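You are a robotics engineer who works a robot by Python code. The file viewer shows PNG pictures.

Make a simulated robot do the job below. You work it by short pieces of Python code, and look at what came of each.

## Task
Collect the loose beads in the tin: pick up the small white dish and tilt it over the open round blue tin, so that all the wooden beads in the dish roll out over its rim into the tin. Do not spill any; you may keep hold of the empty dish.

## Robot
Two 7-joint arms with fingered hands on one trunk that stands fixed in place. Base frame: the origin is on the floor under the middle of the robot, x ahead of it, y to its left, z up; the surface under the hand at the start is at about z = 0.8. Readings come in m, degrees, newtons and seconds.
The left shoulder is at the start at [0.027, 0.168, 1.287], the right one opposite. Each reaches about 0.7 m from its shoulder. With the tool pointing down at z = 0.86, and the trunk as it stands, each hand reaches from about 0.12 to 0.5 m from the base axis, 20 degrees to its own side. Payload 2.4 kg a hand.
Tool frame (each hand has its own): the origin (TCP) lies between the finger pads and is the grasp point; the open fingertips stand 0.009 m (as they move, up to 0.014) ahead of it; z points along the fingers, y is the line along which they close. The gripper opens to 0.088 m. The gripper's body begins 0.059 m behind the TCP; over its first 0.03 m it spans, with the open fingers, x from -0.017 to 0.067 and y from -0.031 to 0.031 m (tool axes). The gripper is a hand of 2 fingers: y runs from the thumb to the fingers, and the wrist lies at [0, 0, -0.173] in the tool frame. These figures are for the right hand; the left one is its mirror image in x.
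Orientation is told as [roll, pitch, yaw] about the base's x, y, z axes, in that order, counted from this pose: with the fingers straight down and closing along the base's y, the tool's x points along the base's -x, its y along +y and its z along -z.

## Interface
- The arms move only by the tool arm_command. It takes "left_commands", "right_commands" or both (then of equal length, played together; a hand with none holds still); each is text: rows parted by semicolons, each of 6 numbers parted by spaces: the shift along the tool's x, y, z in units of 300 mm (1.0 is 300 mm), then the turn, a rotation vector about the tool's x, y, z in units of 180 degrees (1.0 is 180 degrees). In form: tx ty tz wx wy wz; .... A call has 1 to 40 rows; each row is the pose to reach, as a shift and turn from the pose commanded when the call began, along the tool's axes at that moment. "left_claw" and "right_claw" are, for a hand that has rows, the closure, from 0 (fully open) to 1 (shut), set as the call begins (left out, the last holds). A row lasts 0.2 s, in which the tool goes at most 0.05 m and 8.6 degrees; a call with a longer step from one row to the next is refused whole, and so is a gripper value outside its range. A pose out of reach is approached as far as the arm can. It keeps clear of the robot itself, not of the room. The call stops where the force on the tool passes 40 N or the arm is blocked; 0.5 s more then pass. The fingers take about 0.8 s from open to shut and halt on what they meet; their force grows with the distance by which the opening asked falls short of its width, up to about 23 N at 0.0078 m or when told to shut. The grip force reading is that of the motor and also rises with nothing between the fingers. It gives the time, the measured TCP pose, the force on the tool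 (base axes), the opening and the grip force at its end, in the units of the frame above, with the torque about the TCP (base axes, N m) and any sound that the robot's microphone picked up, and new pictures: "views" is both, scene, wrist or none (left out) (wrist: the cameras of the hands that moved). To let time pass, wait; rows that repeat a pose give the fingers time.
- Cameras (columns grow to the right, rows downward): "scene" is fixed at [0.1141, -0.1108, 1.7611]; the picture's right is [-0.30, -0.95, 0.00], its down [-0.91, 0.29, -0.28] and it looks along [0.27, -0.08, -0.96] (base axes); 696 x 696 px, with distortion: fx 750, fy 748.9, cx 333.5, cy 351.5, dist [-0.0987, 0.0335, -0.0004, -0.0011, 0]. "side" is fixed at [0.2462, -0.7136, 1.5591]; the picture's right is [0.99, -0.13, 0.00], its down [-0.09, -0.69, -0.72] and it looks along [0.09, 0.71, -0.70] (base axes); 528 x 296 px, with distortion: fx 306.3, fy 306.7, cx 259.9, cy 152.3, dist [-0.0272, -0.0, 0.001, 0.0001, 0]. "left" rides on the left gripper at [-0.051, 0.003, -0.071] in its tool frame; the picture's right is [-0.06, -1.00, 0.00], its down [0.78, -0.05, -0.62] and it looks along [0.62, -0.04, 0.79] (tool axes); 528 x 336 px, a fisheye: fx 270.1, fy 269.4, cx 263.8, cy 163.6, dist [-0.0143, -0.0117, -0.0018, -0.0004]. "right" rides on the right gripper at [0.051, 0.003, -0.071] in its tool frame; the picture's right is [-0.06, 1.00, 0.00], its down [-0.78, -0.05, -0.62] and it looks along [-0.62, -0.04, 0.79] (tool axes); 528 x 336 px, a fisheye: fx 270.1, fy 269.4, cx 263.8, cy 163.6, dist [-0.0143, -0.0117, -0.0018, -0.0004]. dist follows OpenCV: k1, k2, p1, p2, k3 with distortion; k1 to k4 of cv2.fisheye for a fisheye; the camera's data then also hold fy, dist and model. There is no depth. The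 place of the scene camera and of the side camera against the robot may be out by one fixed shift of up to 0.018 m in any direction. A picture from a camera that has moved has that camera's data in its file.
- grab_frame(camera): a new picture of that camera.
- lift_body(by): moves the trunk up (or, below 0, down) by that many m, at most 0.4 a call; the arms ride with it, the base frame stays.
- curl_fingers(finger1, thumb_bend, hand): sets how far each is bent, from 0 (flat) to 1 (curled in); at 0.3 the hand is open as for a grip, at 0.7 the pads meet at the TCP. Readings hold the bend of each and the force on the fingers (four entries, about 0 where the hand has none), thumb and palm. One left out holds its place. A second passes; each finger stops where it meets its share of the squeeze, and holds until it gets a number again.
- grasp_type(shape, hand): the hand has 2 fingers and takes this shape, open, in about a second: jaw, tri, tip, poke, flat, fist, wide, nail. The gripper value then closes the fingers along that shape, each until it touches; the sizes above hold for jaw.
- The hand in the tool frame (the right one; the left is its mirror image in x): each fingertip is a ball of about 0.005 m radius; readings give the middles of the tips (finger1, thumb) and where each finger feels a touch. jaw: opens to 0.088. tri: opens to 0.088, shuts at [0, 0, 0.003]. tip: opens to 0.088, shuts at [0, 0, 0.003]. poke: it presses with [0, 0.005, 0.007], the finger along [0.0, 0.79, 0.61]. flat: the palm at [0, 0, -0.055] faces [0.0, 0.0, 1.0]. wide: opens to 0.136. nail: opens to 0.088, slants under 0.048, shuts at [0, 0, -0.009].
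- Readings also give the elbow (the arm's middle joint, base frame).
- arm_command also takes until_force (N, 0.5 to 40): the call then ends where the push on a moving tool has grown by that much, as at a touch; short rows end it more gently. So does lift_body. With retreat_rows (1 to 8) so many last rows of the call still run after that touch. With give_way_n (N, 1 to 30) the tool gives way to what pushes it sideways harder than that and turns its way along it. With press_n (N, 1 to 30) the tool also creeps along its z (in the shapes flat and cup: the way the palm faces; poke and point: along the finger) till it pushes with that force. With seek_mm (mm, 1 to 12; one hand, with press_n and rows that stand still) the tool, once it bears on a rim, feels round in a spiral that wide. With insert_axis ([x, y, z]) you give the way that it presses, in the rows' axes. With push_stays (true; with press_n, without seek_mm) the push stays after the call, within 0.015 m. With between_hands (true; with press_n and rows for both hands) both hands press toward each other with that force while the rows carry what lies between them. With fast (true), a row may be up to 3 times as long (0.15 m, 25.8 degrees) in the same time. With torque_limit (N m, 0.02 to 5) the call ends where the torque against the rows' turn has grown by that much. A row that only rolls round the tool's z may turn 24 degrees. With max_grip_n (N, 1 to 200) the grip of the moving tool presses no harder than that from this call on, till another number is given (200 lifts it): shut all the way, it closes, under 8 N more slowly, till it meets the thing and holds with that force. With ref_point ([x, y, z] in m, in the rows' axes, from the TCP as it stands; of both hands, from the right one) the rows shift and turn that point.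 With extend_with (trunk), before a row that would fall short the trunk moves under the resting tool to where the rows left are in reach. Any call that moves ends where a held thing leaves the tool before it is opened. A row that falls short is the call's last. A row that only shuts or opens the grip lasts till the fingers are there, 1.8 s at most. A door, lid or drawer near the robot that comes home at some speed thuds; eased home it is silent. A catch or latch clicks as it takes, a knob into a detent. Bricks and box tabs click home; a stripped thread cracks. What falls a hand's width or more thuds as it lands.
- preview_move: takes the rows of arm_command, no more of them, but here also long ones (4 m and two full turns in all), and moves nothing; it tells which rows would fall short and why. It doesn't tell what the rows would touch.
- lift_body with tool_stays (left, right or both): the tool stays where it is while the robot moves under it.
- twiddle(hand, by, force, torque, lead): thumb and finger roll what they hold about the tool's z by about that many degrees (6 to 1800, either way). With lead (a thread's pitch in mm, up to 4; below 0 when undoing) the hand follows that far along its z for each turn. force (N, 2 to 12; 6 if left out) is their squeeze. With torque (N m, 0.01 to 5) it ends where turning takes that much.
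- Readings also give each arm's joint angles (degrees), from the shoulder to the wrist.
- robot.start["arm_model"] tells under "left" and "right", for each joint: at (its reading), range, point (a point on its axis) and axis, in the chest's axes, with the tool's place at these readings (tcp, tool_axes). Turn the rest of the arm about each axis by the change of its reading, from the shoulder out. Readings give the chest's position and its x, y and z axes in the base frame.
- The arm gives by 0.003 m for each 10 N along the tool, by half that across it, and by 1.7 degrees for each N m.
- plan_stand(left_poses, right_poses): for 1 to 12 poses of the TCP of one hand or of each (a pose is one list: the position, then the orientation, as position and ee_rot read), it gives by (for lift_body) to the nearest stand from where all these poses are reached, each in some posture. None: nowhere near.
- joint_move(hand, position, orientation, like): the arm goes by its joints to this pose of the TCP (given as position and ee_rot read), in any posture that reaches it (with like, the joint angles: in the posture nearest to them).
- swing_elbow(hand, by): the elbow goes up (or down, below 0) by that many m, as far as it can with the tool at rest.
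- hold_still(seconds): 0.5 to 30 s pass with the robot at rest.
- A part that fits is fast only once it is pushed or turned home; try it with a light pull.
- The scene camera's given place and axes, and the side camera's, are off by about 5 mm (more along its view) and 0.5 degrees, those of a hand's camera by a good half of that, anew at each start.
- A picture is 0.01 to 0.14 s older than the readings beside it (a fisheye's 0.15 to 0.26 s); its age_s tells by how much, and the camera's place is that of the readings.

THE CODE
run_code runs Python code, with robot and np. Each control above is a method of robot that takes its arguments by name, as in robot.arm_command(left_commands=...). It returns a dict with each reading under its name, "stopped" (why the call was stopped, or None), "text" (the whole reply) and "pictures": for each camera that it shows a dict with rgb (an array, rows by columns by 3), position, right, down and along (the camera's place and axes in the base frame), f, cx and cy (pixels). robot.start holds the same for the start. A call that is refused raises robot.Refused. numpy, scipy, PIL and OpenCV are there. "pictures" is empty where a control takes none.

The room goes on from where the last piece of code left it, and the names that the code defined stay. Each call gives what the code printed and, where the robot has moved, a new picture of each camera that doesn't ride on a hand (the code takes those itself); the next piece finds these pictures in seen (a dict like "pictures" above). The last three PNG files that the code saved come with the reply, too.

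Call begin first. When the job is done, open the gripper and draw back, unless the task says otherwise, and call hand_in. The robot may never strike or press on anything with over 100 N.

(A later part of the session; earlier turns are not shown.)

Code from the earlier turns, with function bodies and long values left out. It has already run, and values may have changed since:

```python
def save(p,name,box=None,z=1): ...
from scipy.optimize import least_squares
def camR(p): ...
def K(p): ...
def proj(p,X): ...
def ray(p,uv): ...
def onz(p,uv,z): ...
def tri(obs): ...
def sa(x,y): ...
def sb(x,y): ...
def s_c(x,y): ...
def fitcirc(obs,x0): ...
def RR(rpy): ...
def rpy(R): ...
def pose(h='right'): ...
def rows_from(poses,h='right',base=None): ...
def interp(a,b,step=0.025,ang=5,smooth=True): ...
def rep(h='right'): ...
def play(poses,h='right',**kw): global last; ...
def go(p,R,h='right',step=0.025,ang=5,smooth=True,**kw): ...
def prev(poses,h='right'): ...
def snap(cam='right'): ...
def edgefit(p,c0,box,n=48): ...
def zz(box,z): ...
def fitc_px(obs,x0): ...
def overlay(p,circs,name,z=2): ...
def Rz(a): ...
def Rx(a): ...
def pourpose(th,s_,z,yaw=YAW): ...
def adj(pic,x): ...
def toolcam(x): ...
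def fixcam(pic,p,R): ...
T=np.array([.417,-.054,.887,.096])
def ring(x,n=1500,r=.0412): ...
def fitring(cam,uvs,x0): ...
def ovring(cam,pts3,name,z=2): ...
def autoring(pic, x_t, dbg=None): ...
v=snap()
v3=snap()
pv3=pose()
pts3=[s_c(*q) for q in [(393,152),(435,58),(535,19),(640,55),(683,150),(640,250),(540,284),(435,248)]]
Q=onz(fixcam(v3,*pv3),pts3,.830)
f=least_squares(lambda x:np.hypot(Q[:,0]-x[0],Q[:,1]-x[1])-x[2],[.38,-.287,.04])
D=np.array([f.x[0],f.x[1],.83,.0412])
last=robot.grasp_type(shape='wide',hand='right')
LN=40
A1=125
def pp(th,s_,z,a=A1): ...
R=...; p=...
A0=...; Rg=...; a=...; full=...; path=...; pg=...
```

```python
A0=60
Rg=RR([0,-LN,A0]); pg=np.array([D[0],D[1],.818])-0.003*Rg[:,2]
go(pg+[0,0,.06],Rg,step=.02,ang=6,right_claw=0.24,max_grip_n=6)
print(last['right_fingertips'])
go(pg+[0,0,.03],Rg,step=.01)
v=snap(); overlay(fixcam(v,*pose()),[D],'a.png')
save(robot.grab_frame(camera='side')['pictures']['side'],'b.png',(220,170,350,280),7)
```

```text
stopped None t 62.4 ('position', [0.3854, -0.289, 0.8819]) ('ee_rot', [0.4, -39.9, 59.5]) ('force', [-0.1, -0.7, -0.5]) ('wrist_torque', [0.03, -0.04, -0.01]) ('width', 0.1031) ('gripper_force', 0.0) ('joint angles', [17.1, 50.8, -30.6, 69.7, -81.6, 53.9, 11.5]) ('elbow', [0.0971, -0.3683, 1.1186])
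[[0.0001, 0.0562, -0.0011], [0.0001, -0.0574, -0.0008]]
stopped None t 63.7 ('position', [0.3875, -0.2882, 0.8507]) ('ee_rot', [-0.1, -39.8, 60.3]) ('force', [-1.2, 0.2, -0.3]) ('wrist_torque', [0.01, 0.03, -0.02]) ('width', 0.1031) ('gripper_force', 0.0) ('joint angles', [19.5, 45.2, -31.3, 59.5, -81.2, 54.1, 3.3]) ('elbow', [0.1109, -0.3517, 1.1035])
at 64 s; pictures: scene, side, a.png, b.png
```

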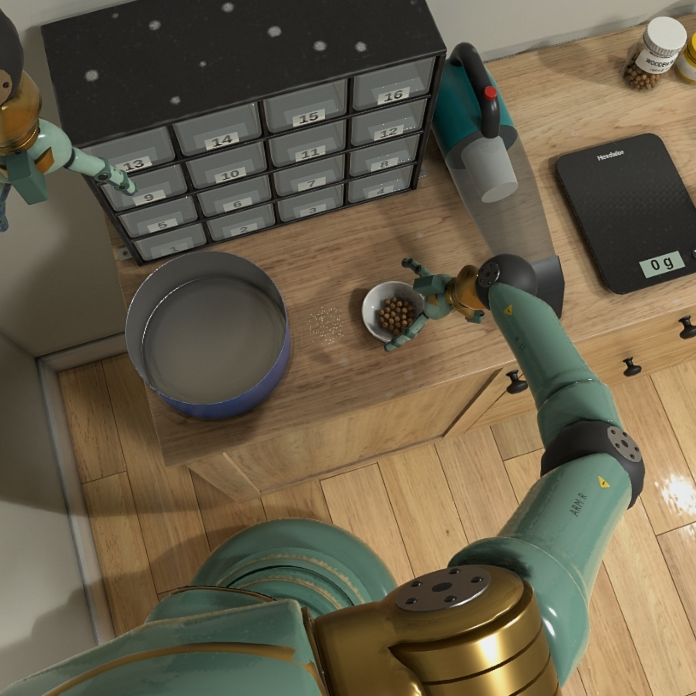

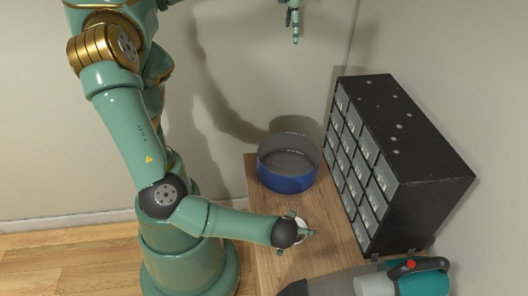

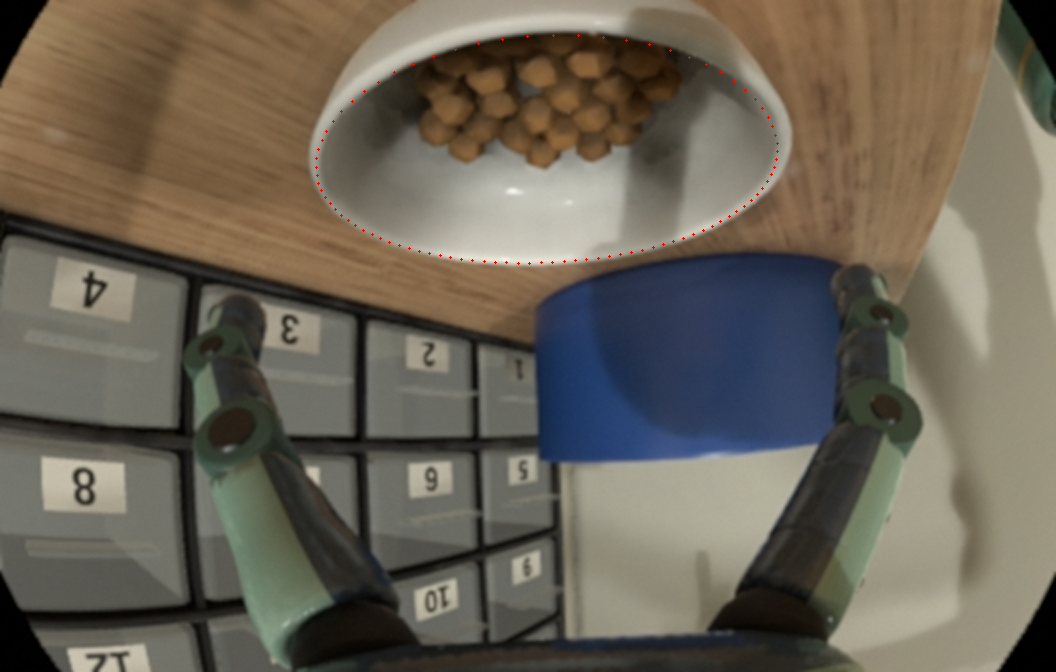

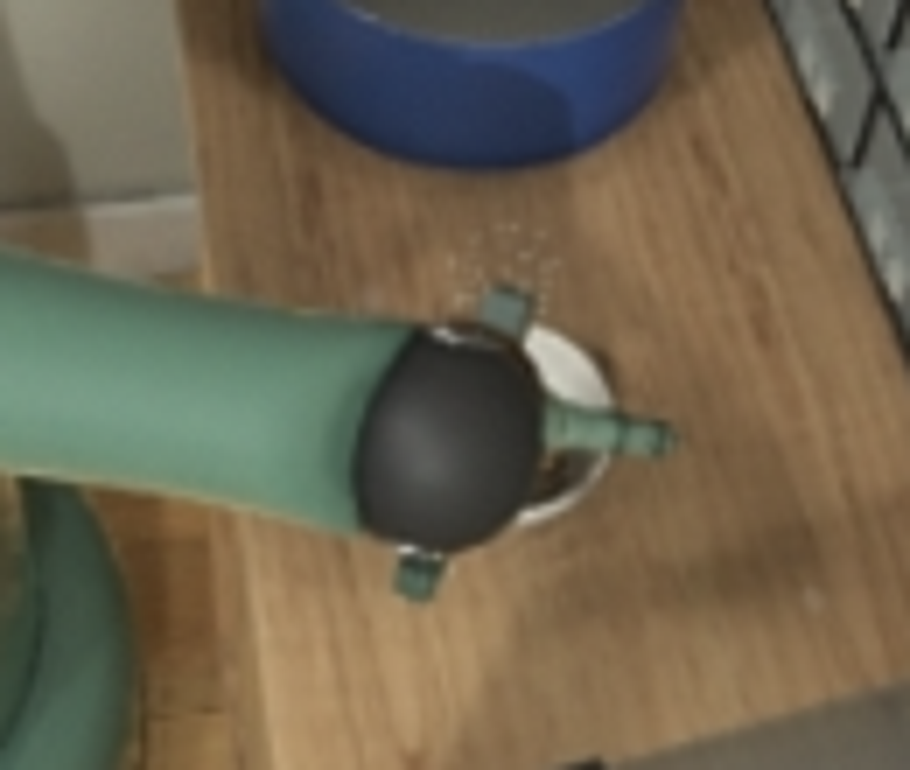

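```python
p,R=pose(); vv=fixcam(v,p,R)
pts4=[s_c(*q) for q in [(315,160),(345,93),(440,43),(560,21),(690,41),(765,92),(786,140),(750,203),(650,247),(520,263),(400,242),(335,205)]]
def fitxy(cam,uvs,x0,r=.0412):
    th=np.linspace(0,2*np.pi,1500)
    def res(x):
        q=proj(cam,np.c_[x[0]+r*np.cos(th),x[1]+r*np.sin(th),0*th+x[2]]); t=np.gradient(q,axis=0); t/=np.linalg.norm(t,axis=1)[:,None]; out=[]
        for w in uvs:
            i=np.argmin(np.linalg.norm(q-w,axis=1)); d=w-q[i]; out.append(t[i,0]*d[1]-t[i,1]*d[0])
        return np.array(out)
    f=least_squares(res,x0,diff_step=1e-4); return f.x,f.fun.round(1)
x,e=fitxy(vv,pts4,D[:3]); print(x,e,D)
D[:2]=(x[:2]*2+D[:2])/3
pg=np.array([D[0],D[1],.818])-0.003*Rg[:,2]
go(pg,Rg,step=.006,until_force=3)
print(pg,last['right_finger forces'])
v=snap(); overlay(fixcam(v,*pose()),[D],'a.png')
```

```text
[ 0.38592247 -0.28800814  0.83027544] [-0.6  1.2 -0.7  0.1  0.7 -0.5 -0.2  0.   0.3  1.4 -0.2 -0.5] [ 0.38781725 -0.28616495  0.83        0.0412    ]
stopped None t 66.2 ('position', [0.3865, -0.2885, 0.8205]) ('ee_rot', [-0.1, -40.1, 59.8]) ('force', [0.8, 0.2, 0.2]) ('wrist_torque', [-0.01, -0.01, 0.0]) ('width', 0.1031) ('gripper_force', 0.0) ('joint angles', [21.9, 39.7, -31.0, 47.7, -79.8, 54.3, -5.5]) ('elbow', [0.123, -0.3287, 1.0919])
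[ 0.38558988 -0.28906375  0.82029813] [0.0, 0.0, 0.1, 0.1, 0.0, 0.0]
at 67 s; pictures: scene, side, a.png
```

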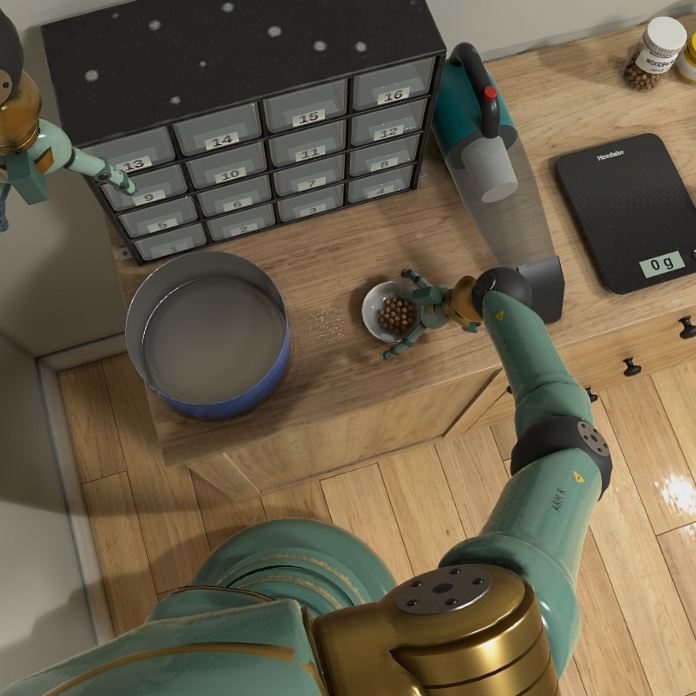

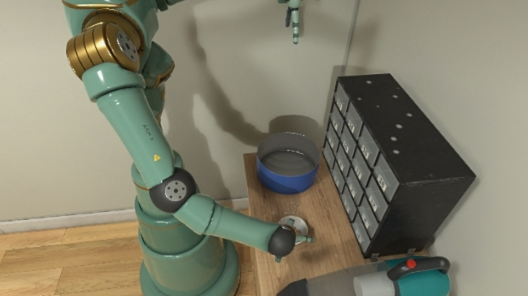

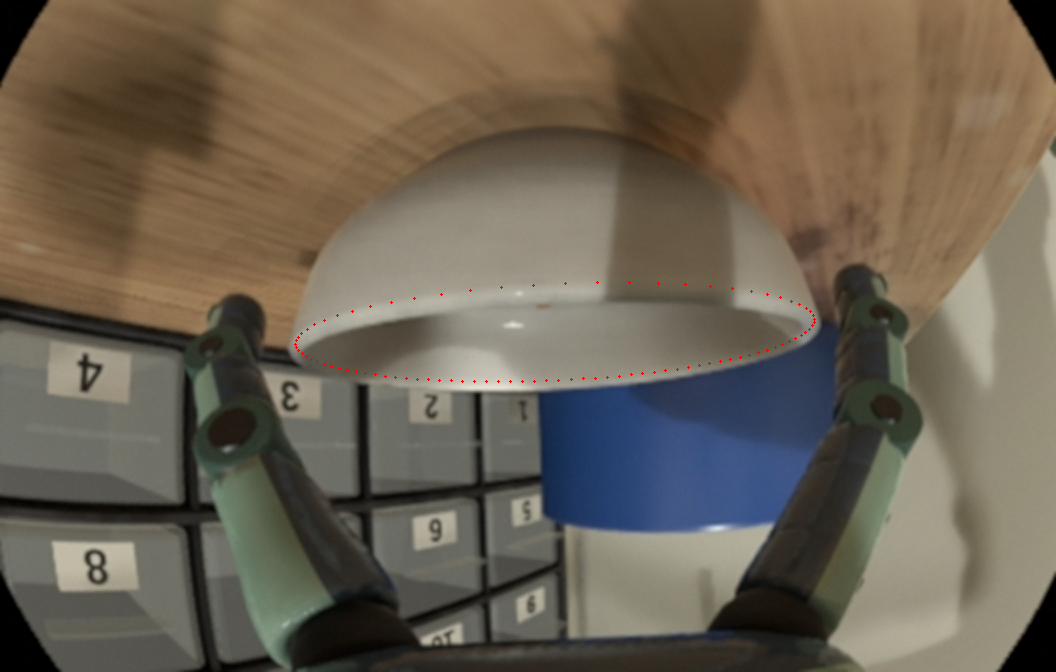

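```python
p,R=pose()
play([(p+R@np.array([0,0.001,0])+[0,0,.0005],R)]*2)
p,R=pose()
play([(p,R)]*6,right_claw=1.0,max_grip_n=6)
def fr(): print([l for l in last['text'].split('\n') if any(k in l for k in ('right_mean','right_finger','right_touch'))])
fr(); v=snap(); overlay(fixcam(v,*pose()),[D],'a.png')
play([(p,R)]*5,right_claw=1.0,max_grip_n=11)
fr(); v=snap(); overlay(fixcam(v,*pose()),[D],'b.png')
```

```text
stopped None t 67.5 ('position', [0.3859, -0.2873, 0.8199]) ('ee_rot', [-0.1, -40.0, 59.8]) ('force', [0.3, 0.7, 0.1]) ('wrist_torque', [-0.02, 0.03, -0.02]) ('width', 0.1031) ('gripper_force', 0.0) ('joint angles', [21.5, 39.8, -31.0, 48.3, -79.8, 54.1, -5.2]) ('elbow', [0.122, -0.3306, 1.0895])
stopped None t 69.5 ('position', [0.386, -0.2877, 0.8208]) ('ee_rot', [0.1, -40.2, 59.8]) ('force', [0.6, 0.1, 2.6]) ('wrist_torque', [0.01, 0.03, 0.01]) ('width', 0.0794) ('gripper_force', 5.8) ('joint angles', [21.6, 39.9, -31.0, 48.3, -79.8, 54.3, -5.2]) ('elbow', [0.122, -0.3306, 1.0895])
['right_mean force: [0.15, -0.11, 0.65]', 'right_finger forces: [6.6, 0.0, 0.0, 0.0, 6.4, 0.1]', 'right_fingertips: [[-0.0002, 0.0438, 0.0032], [0.0001, -0.0474, 0.0024]]', 'right_touch: [[0.0013, 0.041, 0.0034], [0.0001, -0.041, -0.0126]]']
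stopped None t 71.1 ('position', [0.3858, -0.2876, 0.821]) ('ee_rot', [0.1, -40.2, 59.5]) ('force', [1.2, -0.5, 4.7]) ('wrist_torque', [0.12, 0.1, -0.03]) ('width', 0.0781) ('gripper_force', 10.3) ('joint angles', [21.6, 39.9, -31.0, 48.2, -79.7, 54.4, -5.2]) ('elbow', [0.122, -0.3306, 1.0895])
['right_mean force: [0.15, -0.62, 4.73]', 'right_finger forces: [12.4, 0.1, 0.0, 0.0, 11.9, 0.0]', 'right_fingertips: [[-0.0002, 0.0431, 0.0038], [-0.0004, -0.0463, 0.0031]]', 'right_touch: [[0.0008, 0.041, 0.0021], [-0.0005, -0.0408, -0.0133]]']
at 72 s; pictures: scene, side, a.png, b.png
```

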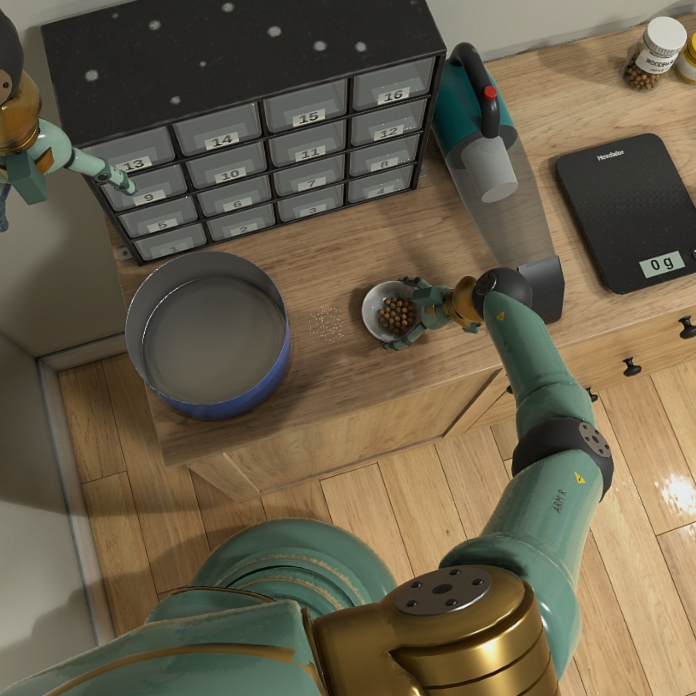

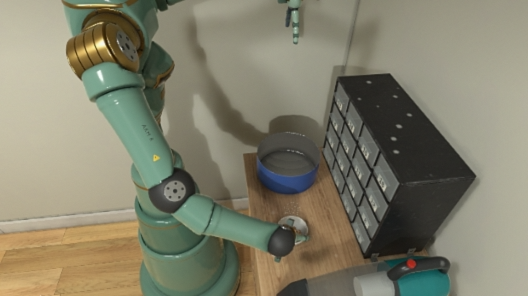

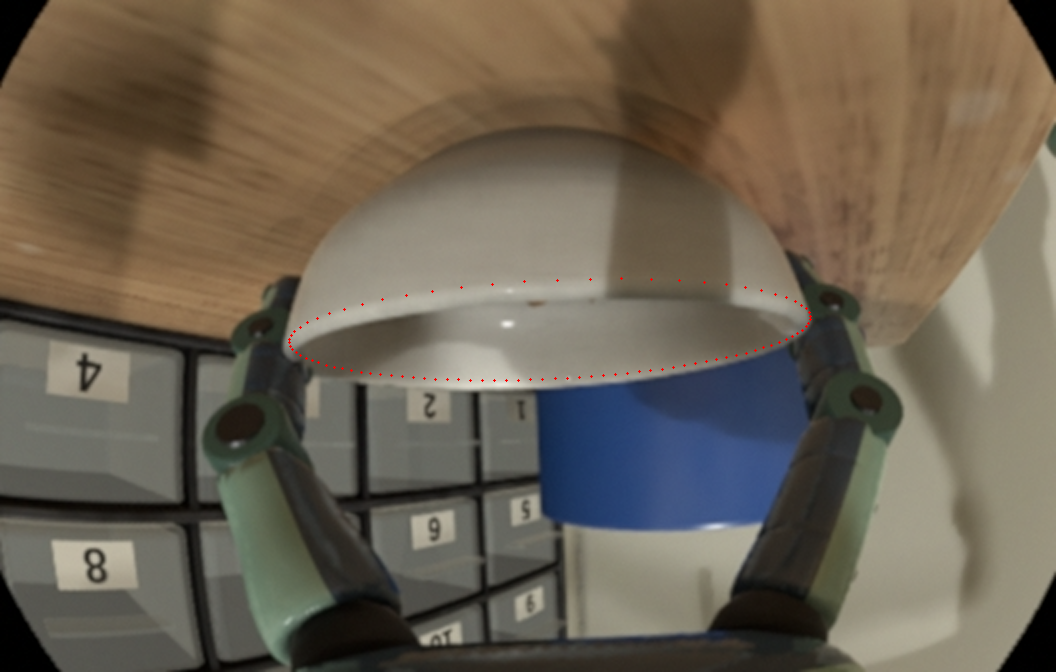

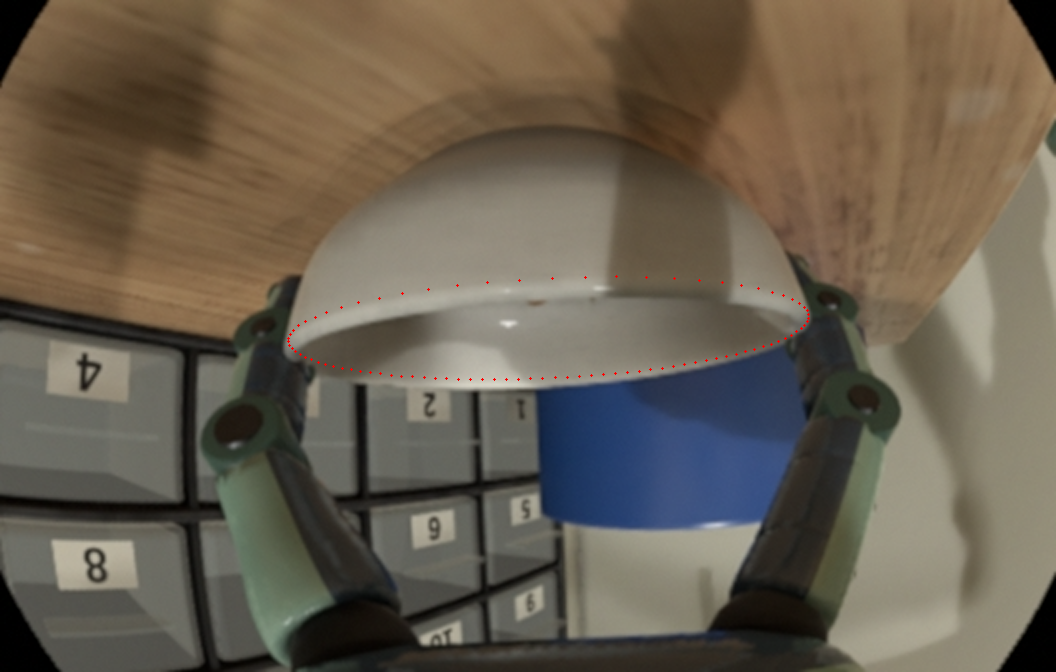

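```python
p,R=pose()
ringD=np.c_[D[0]+D[3]*np.cos(np.linspace(0,2*np.pi,90)),D[1]+D[3]*np.sin(np.linspace(0,2*np.pi,90)),np.full(90,.8312)]
ring_t=(ringD-p)@R; c_t=R.T@(np.array([D[0],D[1],.8312])-p); n_t=R.T@[0,0,1]
def show(name):
    v=snap(); p,R=pose(); ovring(fixcam(v,p,R),p+ring_t@R.T,name); return v
go(p+[0,0,.006],R,step=.0015)
go(p+[0,0,.025],R,step=.005)
last=robot.hold_still(seconds=1.5); fr(); va=show('a.png')
```

```text
stopped None t 73.1 ('position', [0.385, -0.2866, 0.8232]) ('ee_rot', [0.0, -40.0, 59.7]) ('force', [0.6, 0.6, -0.7]) ('wrist_torque', [-0.03, 0.0, 0.0]) ('width', 0.078) ('gripper_force', 11.4) ('joint angles', [20.9, 40.7, -31.2, 50.5, -80.0, 53.8, -3.6]) ('elbow', [0.1198, -0.332, 1.0916])
stopped None t 75.1 ('position', [0.3853, -0.2884, 0.8468]) ('ee_rot', [-0.1, -40.0, 59.8]) ('force', [0.4, 0.4, -0.7]) ('wrist_torque', [-0.05, -0.01, -0.02]) ('width', 0.0784) ('gripper_force', 10.8) ('joint angles', [18.8, 45.3, -31.4, 59.5, -80.5, 53.4, 3.0]) ('elbow', [0.1064, -0.3522, 1.1024])
['right_mean force: [0.09, -0.11, -0.89]', 'right_finger forces: [12.9, 0.0, 0.0, 0.1, 11.8, 0.0]', 'right_fingertips: [[0.0002, 0.042, 0.0041], [0.0, -0.0469, 0.0032]]', 'right_touch: [[-0.0003, 0.04, 0.0011], [0.0007, -0.0411, -0.0129]]']
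at 77 s; pictures: scene, side, a.png
```

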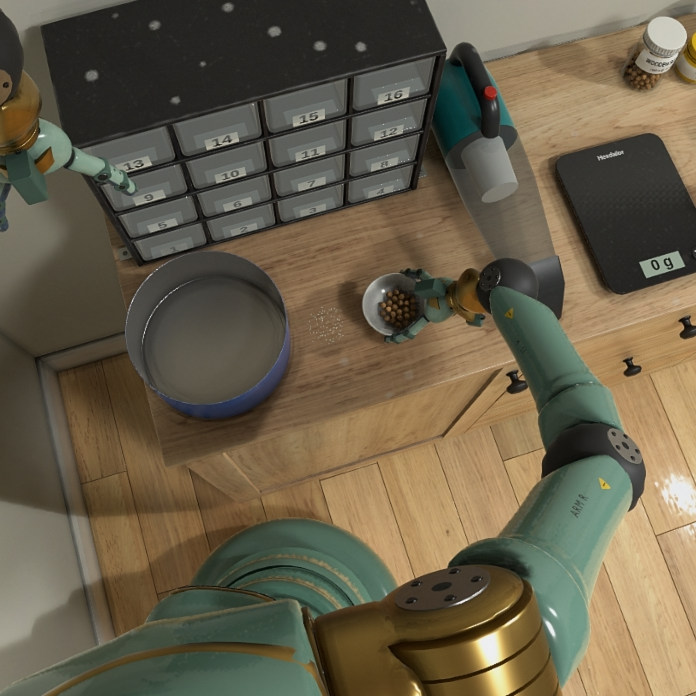

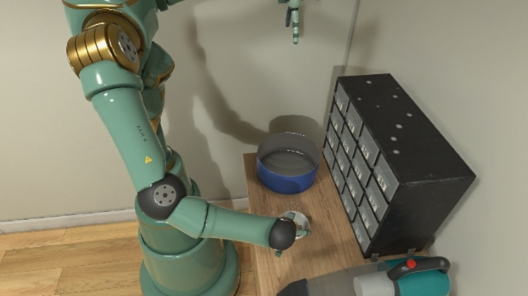

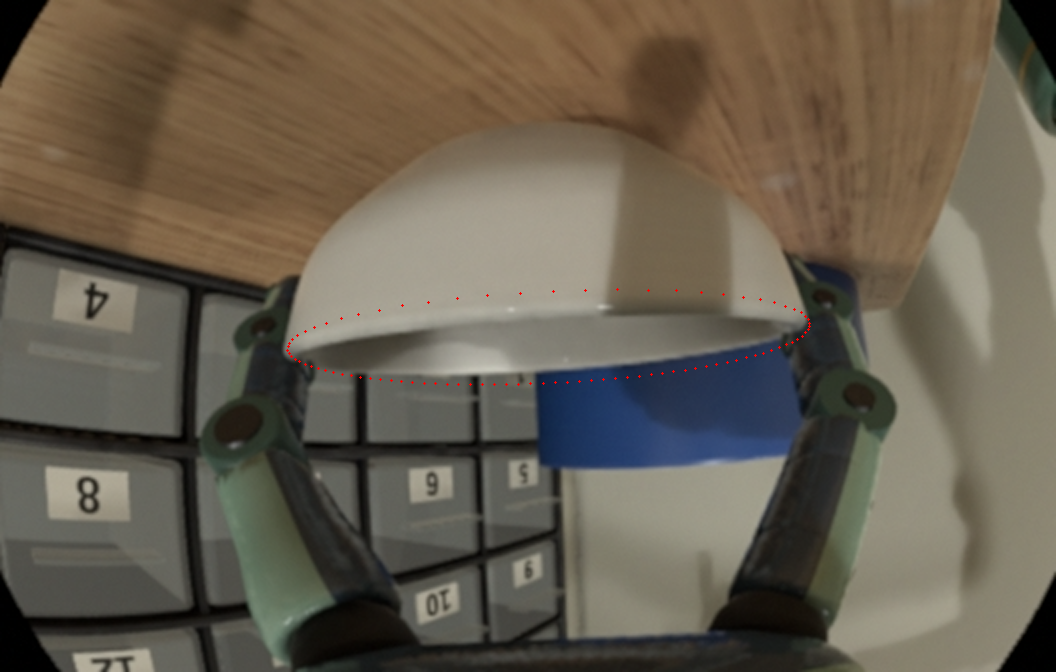

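```python
p,R=pose()
go(p,RR([0,-LN+20,A0]),ang=2.5)
last=robot.hold_still(seconds=2); fr(); vb=show('a.png')
go(p,RR([0,-LN-3,A0]),ang=2.5)
last=robot.hold_still(seconds=2); fr(); vb=show('b.png')
```

```text
stopped None t 80.0 ('position', [0.3864, -0.2888, 0.8473]) ('ee_rot', [-0.1, -20.2, 59.9]) ('force', [-0.4, -0.4, -1.8]) ('wrist_torque', [0.06, 0.0, 0.02]) ('width', 0.0784) ('gripper_force', 11.2) ('joint angles', [26.5, 48.6, -44.6, 69.5, -104.4, 55.5, 32.1]) ('elbow', [0.1261, -0.3588, 1.1186])
['right_mean force: [-0.06, 0.1, -1.09]', 'right_finger forces: [13.2, 0.0, 0.0, 0.1, 11.8, 0.1]', 'right_fingertips: [[0.0002, 0.042, 0.0041], [0.0, -0.0469, 0.0032]]', 'right_touch: [[-0.0004, 0.04, 0.0016], [-0.0001, -0.0415, -0.0129]]']
stopped None t 85.8 ('position', [0.3845, -0.2873, 0.8485]) ('ee_rot', [0.0, -43.0, 59.8]) ('force', [0.9, 0.1, -0.8]) ('wrist_torque', [0.0, -0.03, 0.02]) ('width', 0.0784) ('gripper_force', 10.8) ('joint angles', [18.4, 44.5, -30.1, 57.3, -76.6, 54.3, -1.6]) ('elbow', [0.1055, -0.3466, 1.1031])
['right_mean force: [0.01, 0.02, -0.93]', 'right_finger forces: [13.5, 0.0, 0.0, 0.1, 12.1, 0.0]', 'right_fingertips: [[0.0002, 0.042, 0.0041], [0.0, -0.0469, 0.0032]]', 'right_touch: [[-0.0005, 0.0394, -0.0005], [-0.0004, -0.0413, -0.013]]']
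at 88 s; pictures: scene, side, a.png, b.png
```

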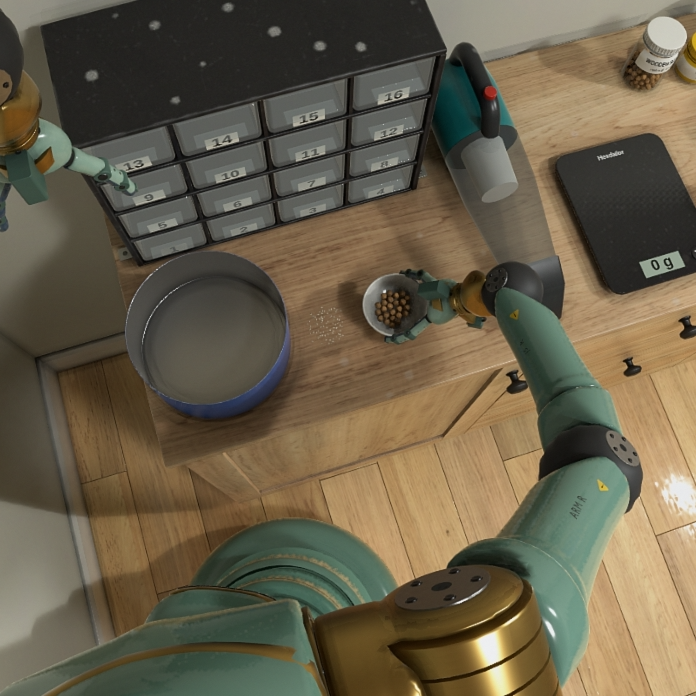

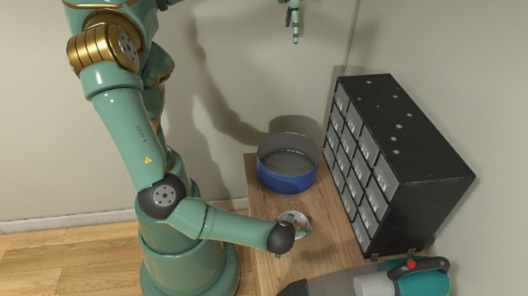

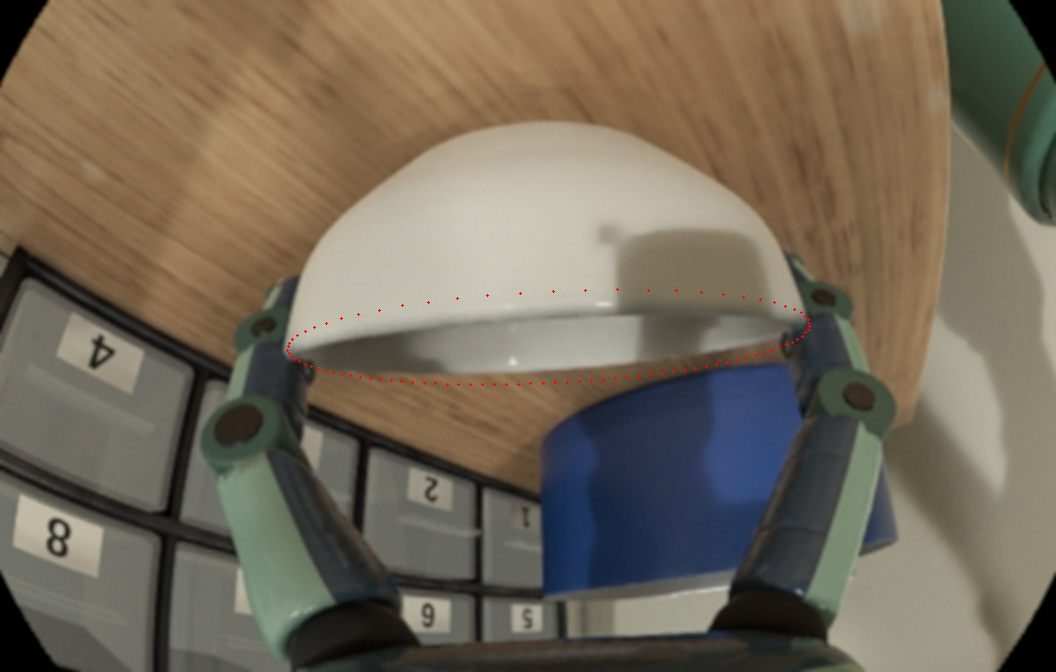

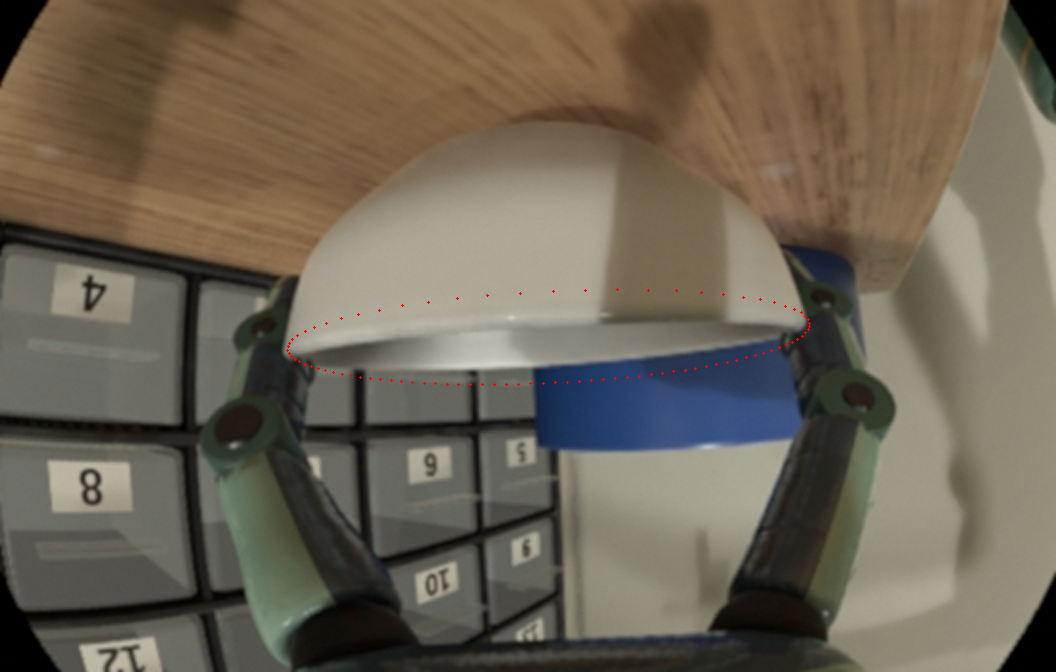

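```python
p,R=pose()
go([p[0],p[1],.945],RR([0,-40,A0+5]),step=.015)
go([T[0],T[1]-.005,.945],RR([0,-35,A1]),step=.018,ang=5)
last=robot.hold_still(seconds=.5); fr(); va=show('a.png')
save(robot.grab_frame(camera='left')['pictures']['left'],'b.png',None,2)
save(robot.grab_frame(camera='side')['pictures']['side'],'c.png',(220,100,360,220),7)
```

```text
stopped None t 91.1 ('position', [0.3852, -0.288, 0.9441]) ('ee_rot', [0.2, -40.5, 65.0]) ('force', [1.1, -0.1, 0.0]) ('wrist_torque', [0.03, 0.02, -0.03]) ('width', 0.0784) ('gripper_force', 11.0) ('joint angles', [19.2, 59.0, -30.9, 80.2, -78.2, 59.1, 15.8]) ('elbow', [0.0972, -0.3941, 1.151])
stopped None t 95.8 ('position', [0.417, -0.0589, 0.9422]) ('ee_rot', [0.5, -34.8, 124.7]) ('force', [0.5, -0.4, -0.4]) ('wrist_torque', [-0.01, 0.0, -0.02]) ('width', 0.0792) ('gripper_force', 11.6) ('joint angles', [53.2, 18.9, -57.0, 54.8, -94.9, 88.3, -10.0]) ('elbow', [0.2406, -0.2342, 1.1341])
['right_mean force: [-0.21, 0.18, -1.16]', 'right_finger forces: [13.8, 0.1, 0.1, 0.1, 12.2, 0.0]', 'right_fingertips: [[0.0002, 0.0407, 0.0044], [0.0, -0.0469, 0.0032]]', 'right_touch: [[-0.0002, 0.039, 0.0008], [0.0001, -0.0417, -0.0125]]']
at 97 s; pictures: scene, side, a.png, b.png, c.png
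```

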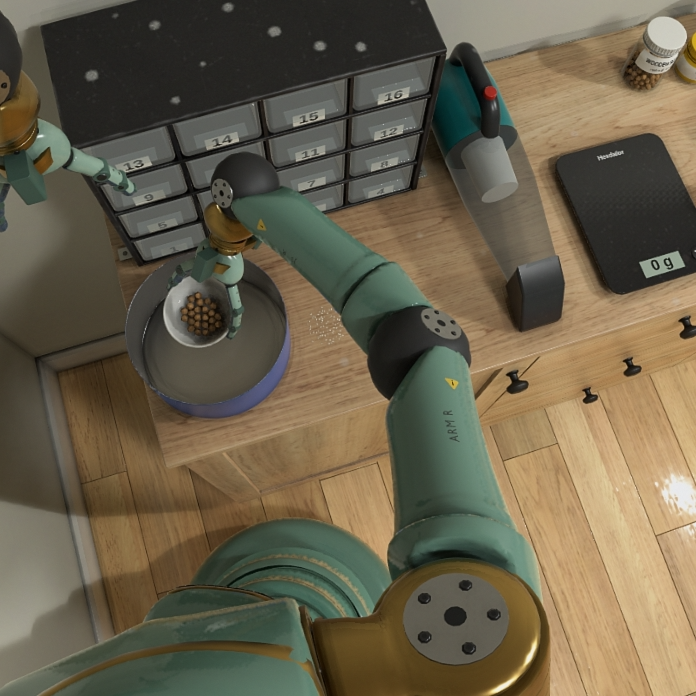

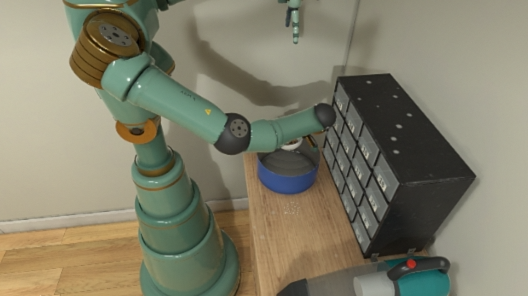

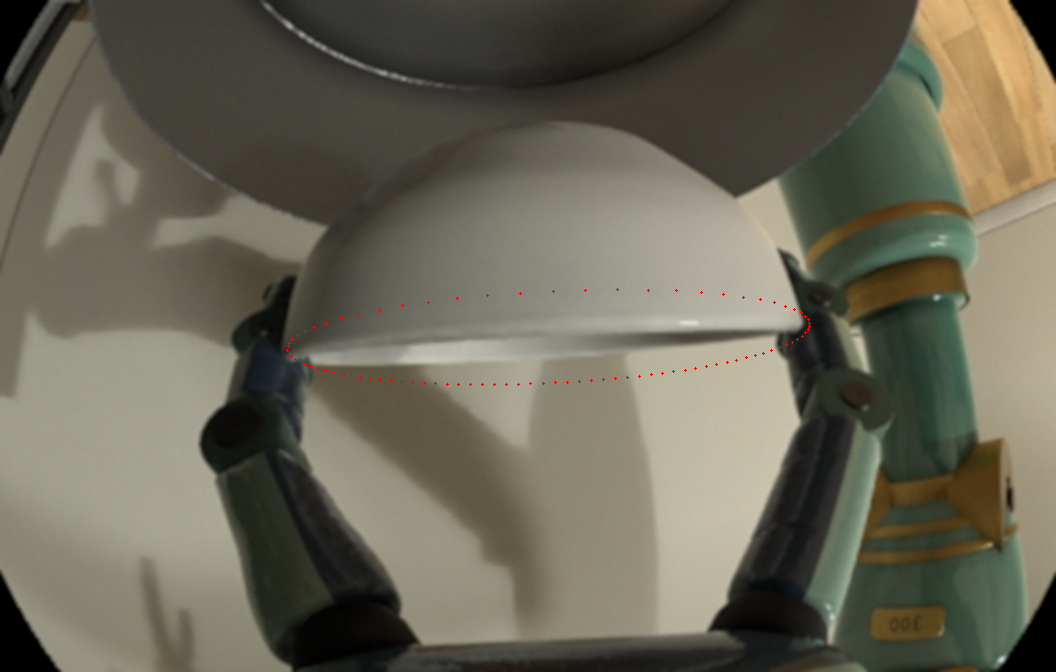

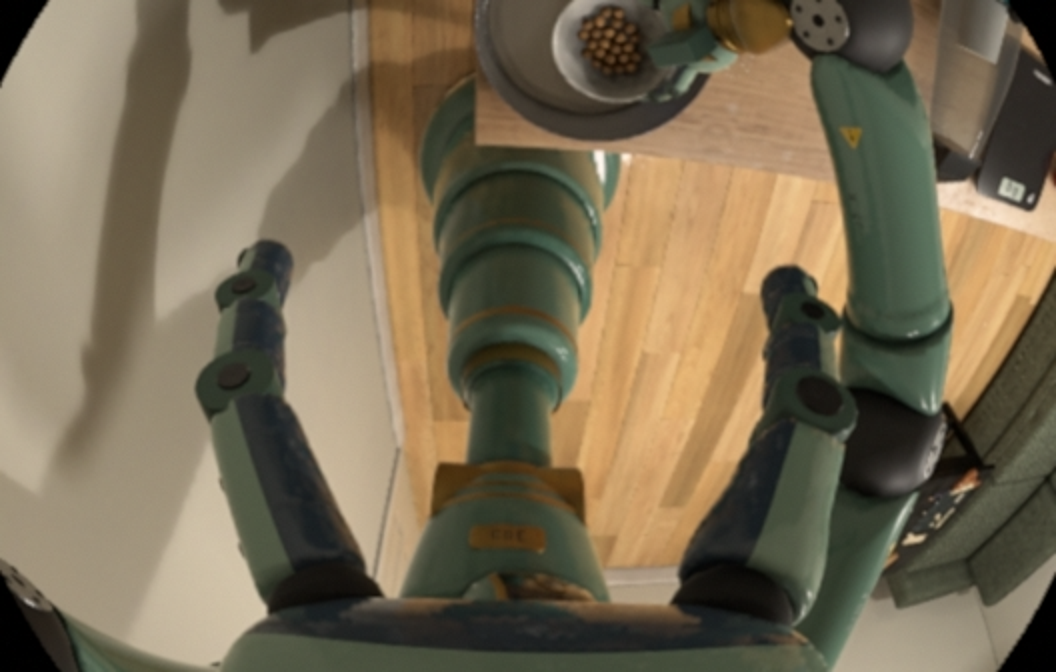

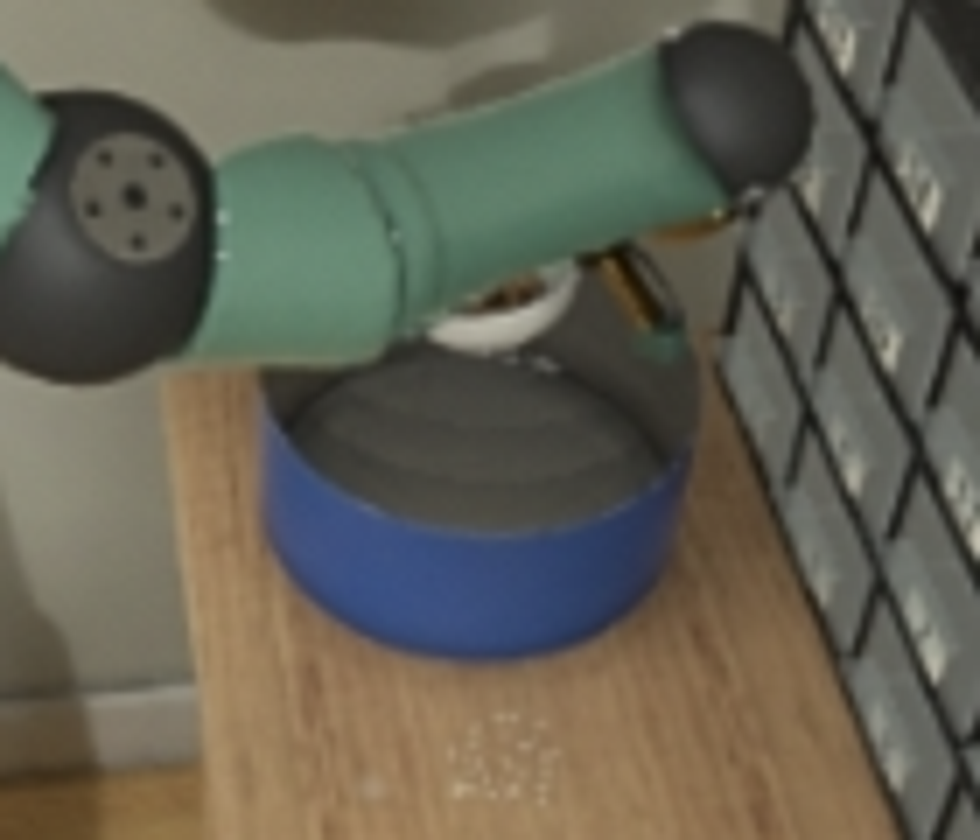

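```python
def pq(phi,s_,z,a=A1): return np.array([T[0],T[1],z])+s_*(Rz(a)@[1,0,0]),RR([0,phi,a])
go(*pq(-18,-.008,.905),step=.008,ang=3,until_force=4)
if not last['stopped']: go(*pq(-8,-.015,.875),step=.006,ang=2.5,until_force=4)
last=robot.hold_still(seconds=.5); fr(); va=show('a.png')
p,R=pose(); overlay(fixcam(va,p,R),[T,[T[0],T[1],.803,T[3]]],'a.png')
save(robot.grab_frame(camera='left')['pictures']['left'],'b.png',(220,0,400,100),6)
```

```text
stopped None t 99.1 ('position', [0.4215, -0.0603, 0.9062]) ('ee_rot', [-0.1, -17.9, 124.9]) ('force', [-0.1, -0.4, -1.0]) ('wrist_torque', [0.02, 0.01, -0.01]) ('width', 0.0792) ('gripper_force', 11.2) ('joint angles', [52.6, 18.6, -64.9, 60.3, -108.8, 80.3, -1.5]) ('elbow', [0.2396, -0.2317, 1.1292])
stopped None t 101.7 ('position', [0.4247, -0.0651, 0.8741]) ('ee_rot', [-0.2, -8.0, 125.0]) ('force', [0.0, -0.4, -0.8]) ('wrist_torque', [0.03, -0.01, -0.01]) ('width', 0.0787) ('gripper_force', 11.3) ('joint angles', [51.6, 16.8, -70.0, 58.9, -117.8, 75.1, 2.6]) ('elbow', [0.2342, -0.2205, 1.1245])
['right_mean force: [-0.02, -0.24, -1.23]', 'right_finger forces: [14.1, 0.0, 0.0, 0.1, 12.4, 0.0]', 'right_fingertips: [[0.0002, 0.0407, 0.0044], [0.0, -0.0469, 0.0032]]', 'right_touch: [[0.0, 0.0399, 0.001], [0.001, -0.0405, -0.0122]]']
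at 103 s; pictures: scene, side, a.png, b.png
```

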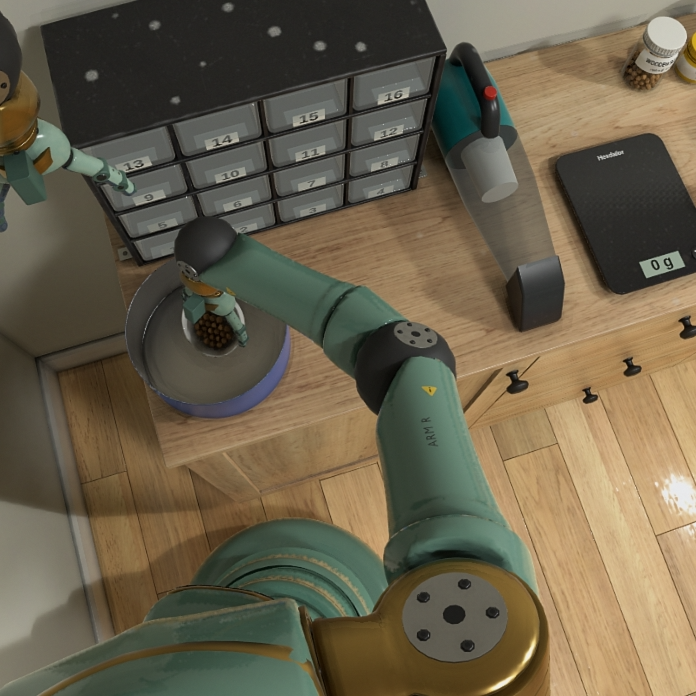

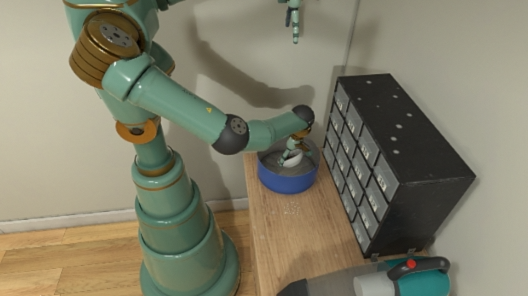

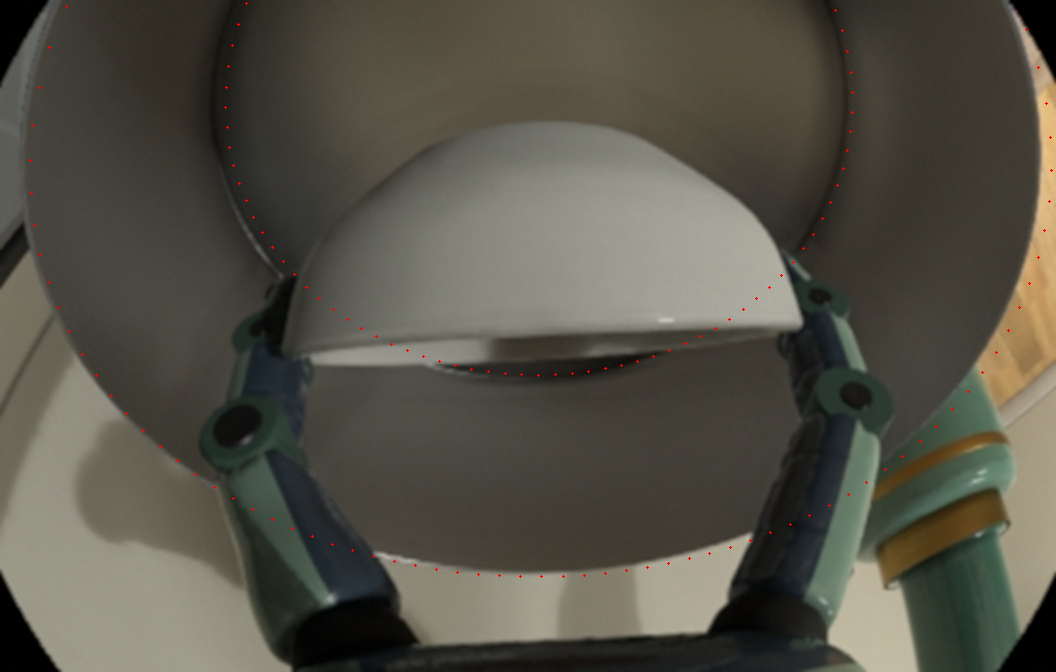

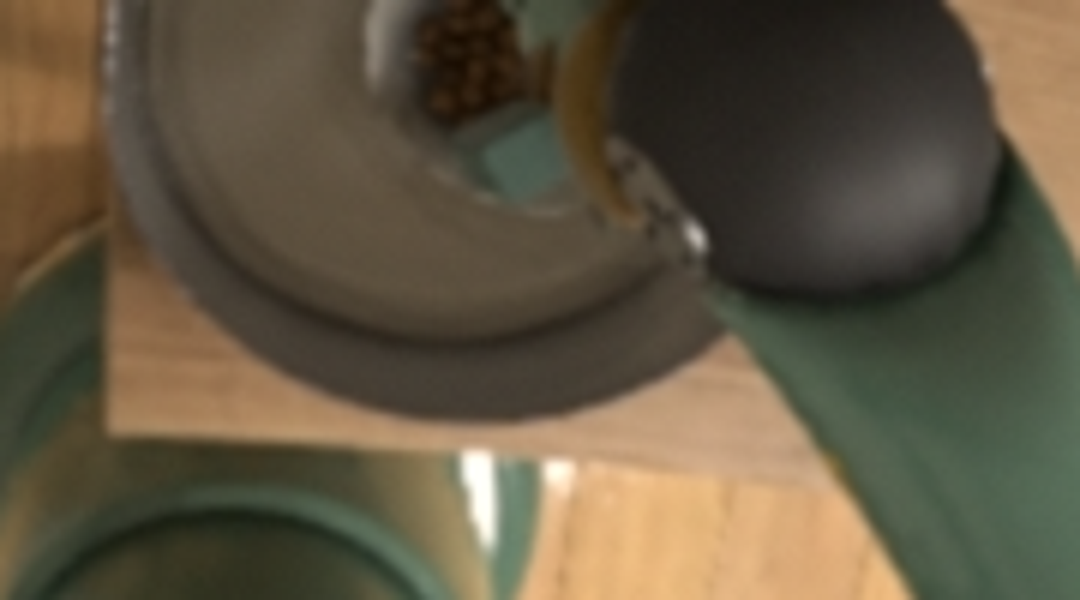

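```python
ps=interp(pose(),pq(28,-.025,.876),step=.004,ang=1.0,smooth=False); print(len(ps))
play(ps,until_force=5)
last=robot.hold_still(seconds=1.5); rep(); fr(); va=show('a.png')
save(robot.grab_frame(camera='scene')['pictures']['scene'],'b.png',(100,220,320,440),4)
```

```text
37
stopped None t 111.3 ('position', [0.4325, -0.0749, 0.8765]) ('ee_rot', [0.3, 27.9, 125.2]) ('force', [-0.8, -0.5, -0.5]) ('wrist_torque', [-0.03, 0.0, 0.02]) ('width', 0.0787) ('gripper_force', 11.0) ('joint angles', [54.3, 11.7, -87.5, 66.2, -147.8, 84.3, 29.6]) ('elbow', [0.2446, -0.1967, 1.124])
stopped None t 112.8 ('position', [0.4325, -0.075, 0.8765]) ('ee_rot', [0.3, 27.9, 125.2]) ('force', [-0.1, -0.1, -0.6]) ('wrist_torque', [0.01, -0.02, -0.02]) ('width', 0.0787) ('gripper_force', 10.2) ('joint angles', [54.3, 11.7, -87.5, 66.2, -147.8, 84.3, 29.5]) ('elbow', [0.2446, -0.1967, 1.124])
['right_mean force: [0.21, 0.07, -0.94]', 'right_finger forces: [14.2, 0.0, 0.1, 0.1, 12.4, 0.0]', 'right_fingertips: [[0.0002, 0.0407, 0.0044], [0.0, -0.0469, 0.0032]]', 'right_touch: [[-0.0002, 0.039, 0.0008], [0.0004, -0.0416, -0.012]]']
at 113 s; pictures: scene, side, a.png, b.png
```

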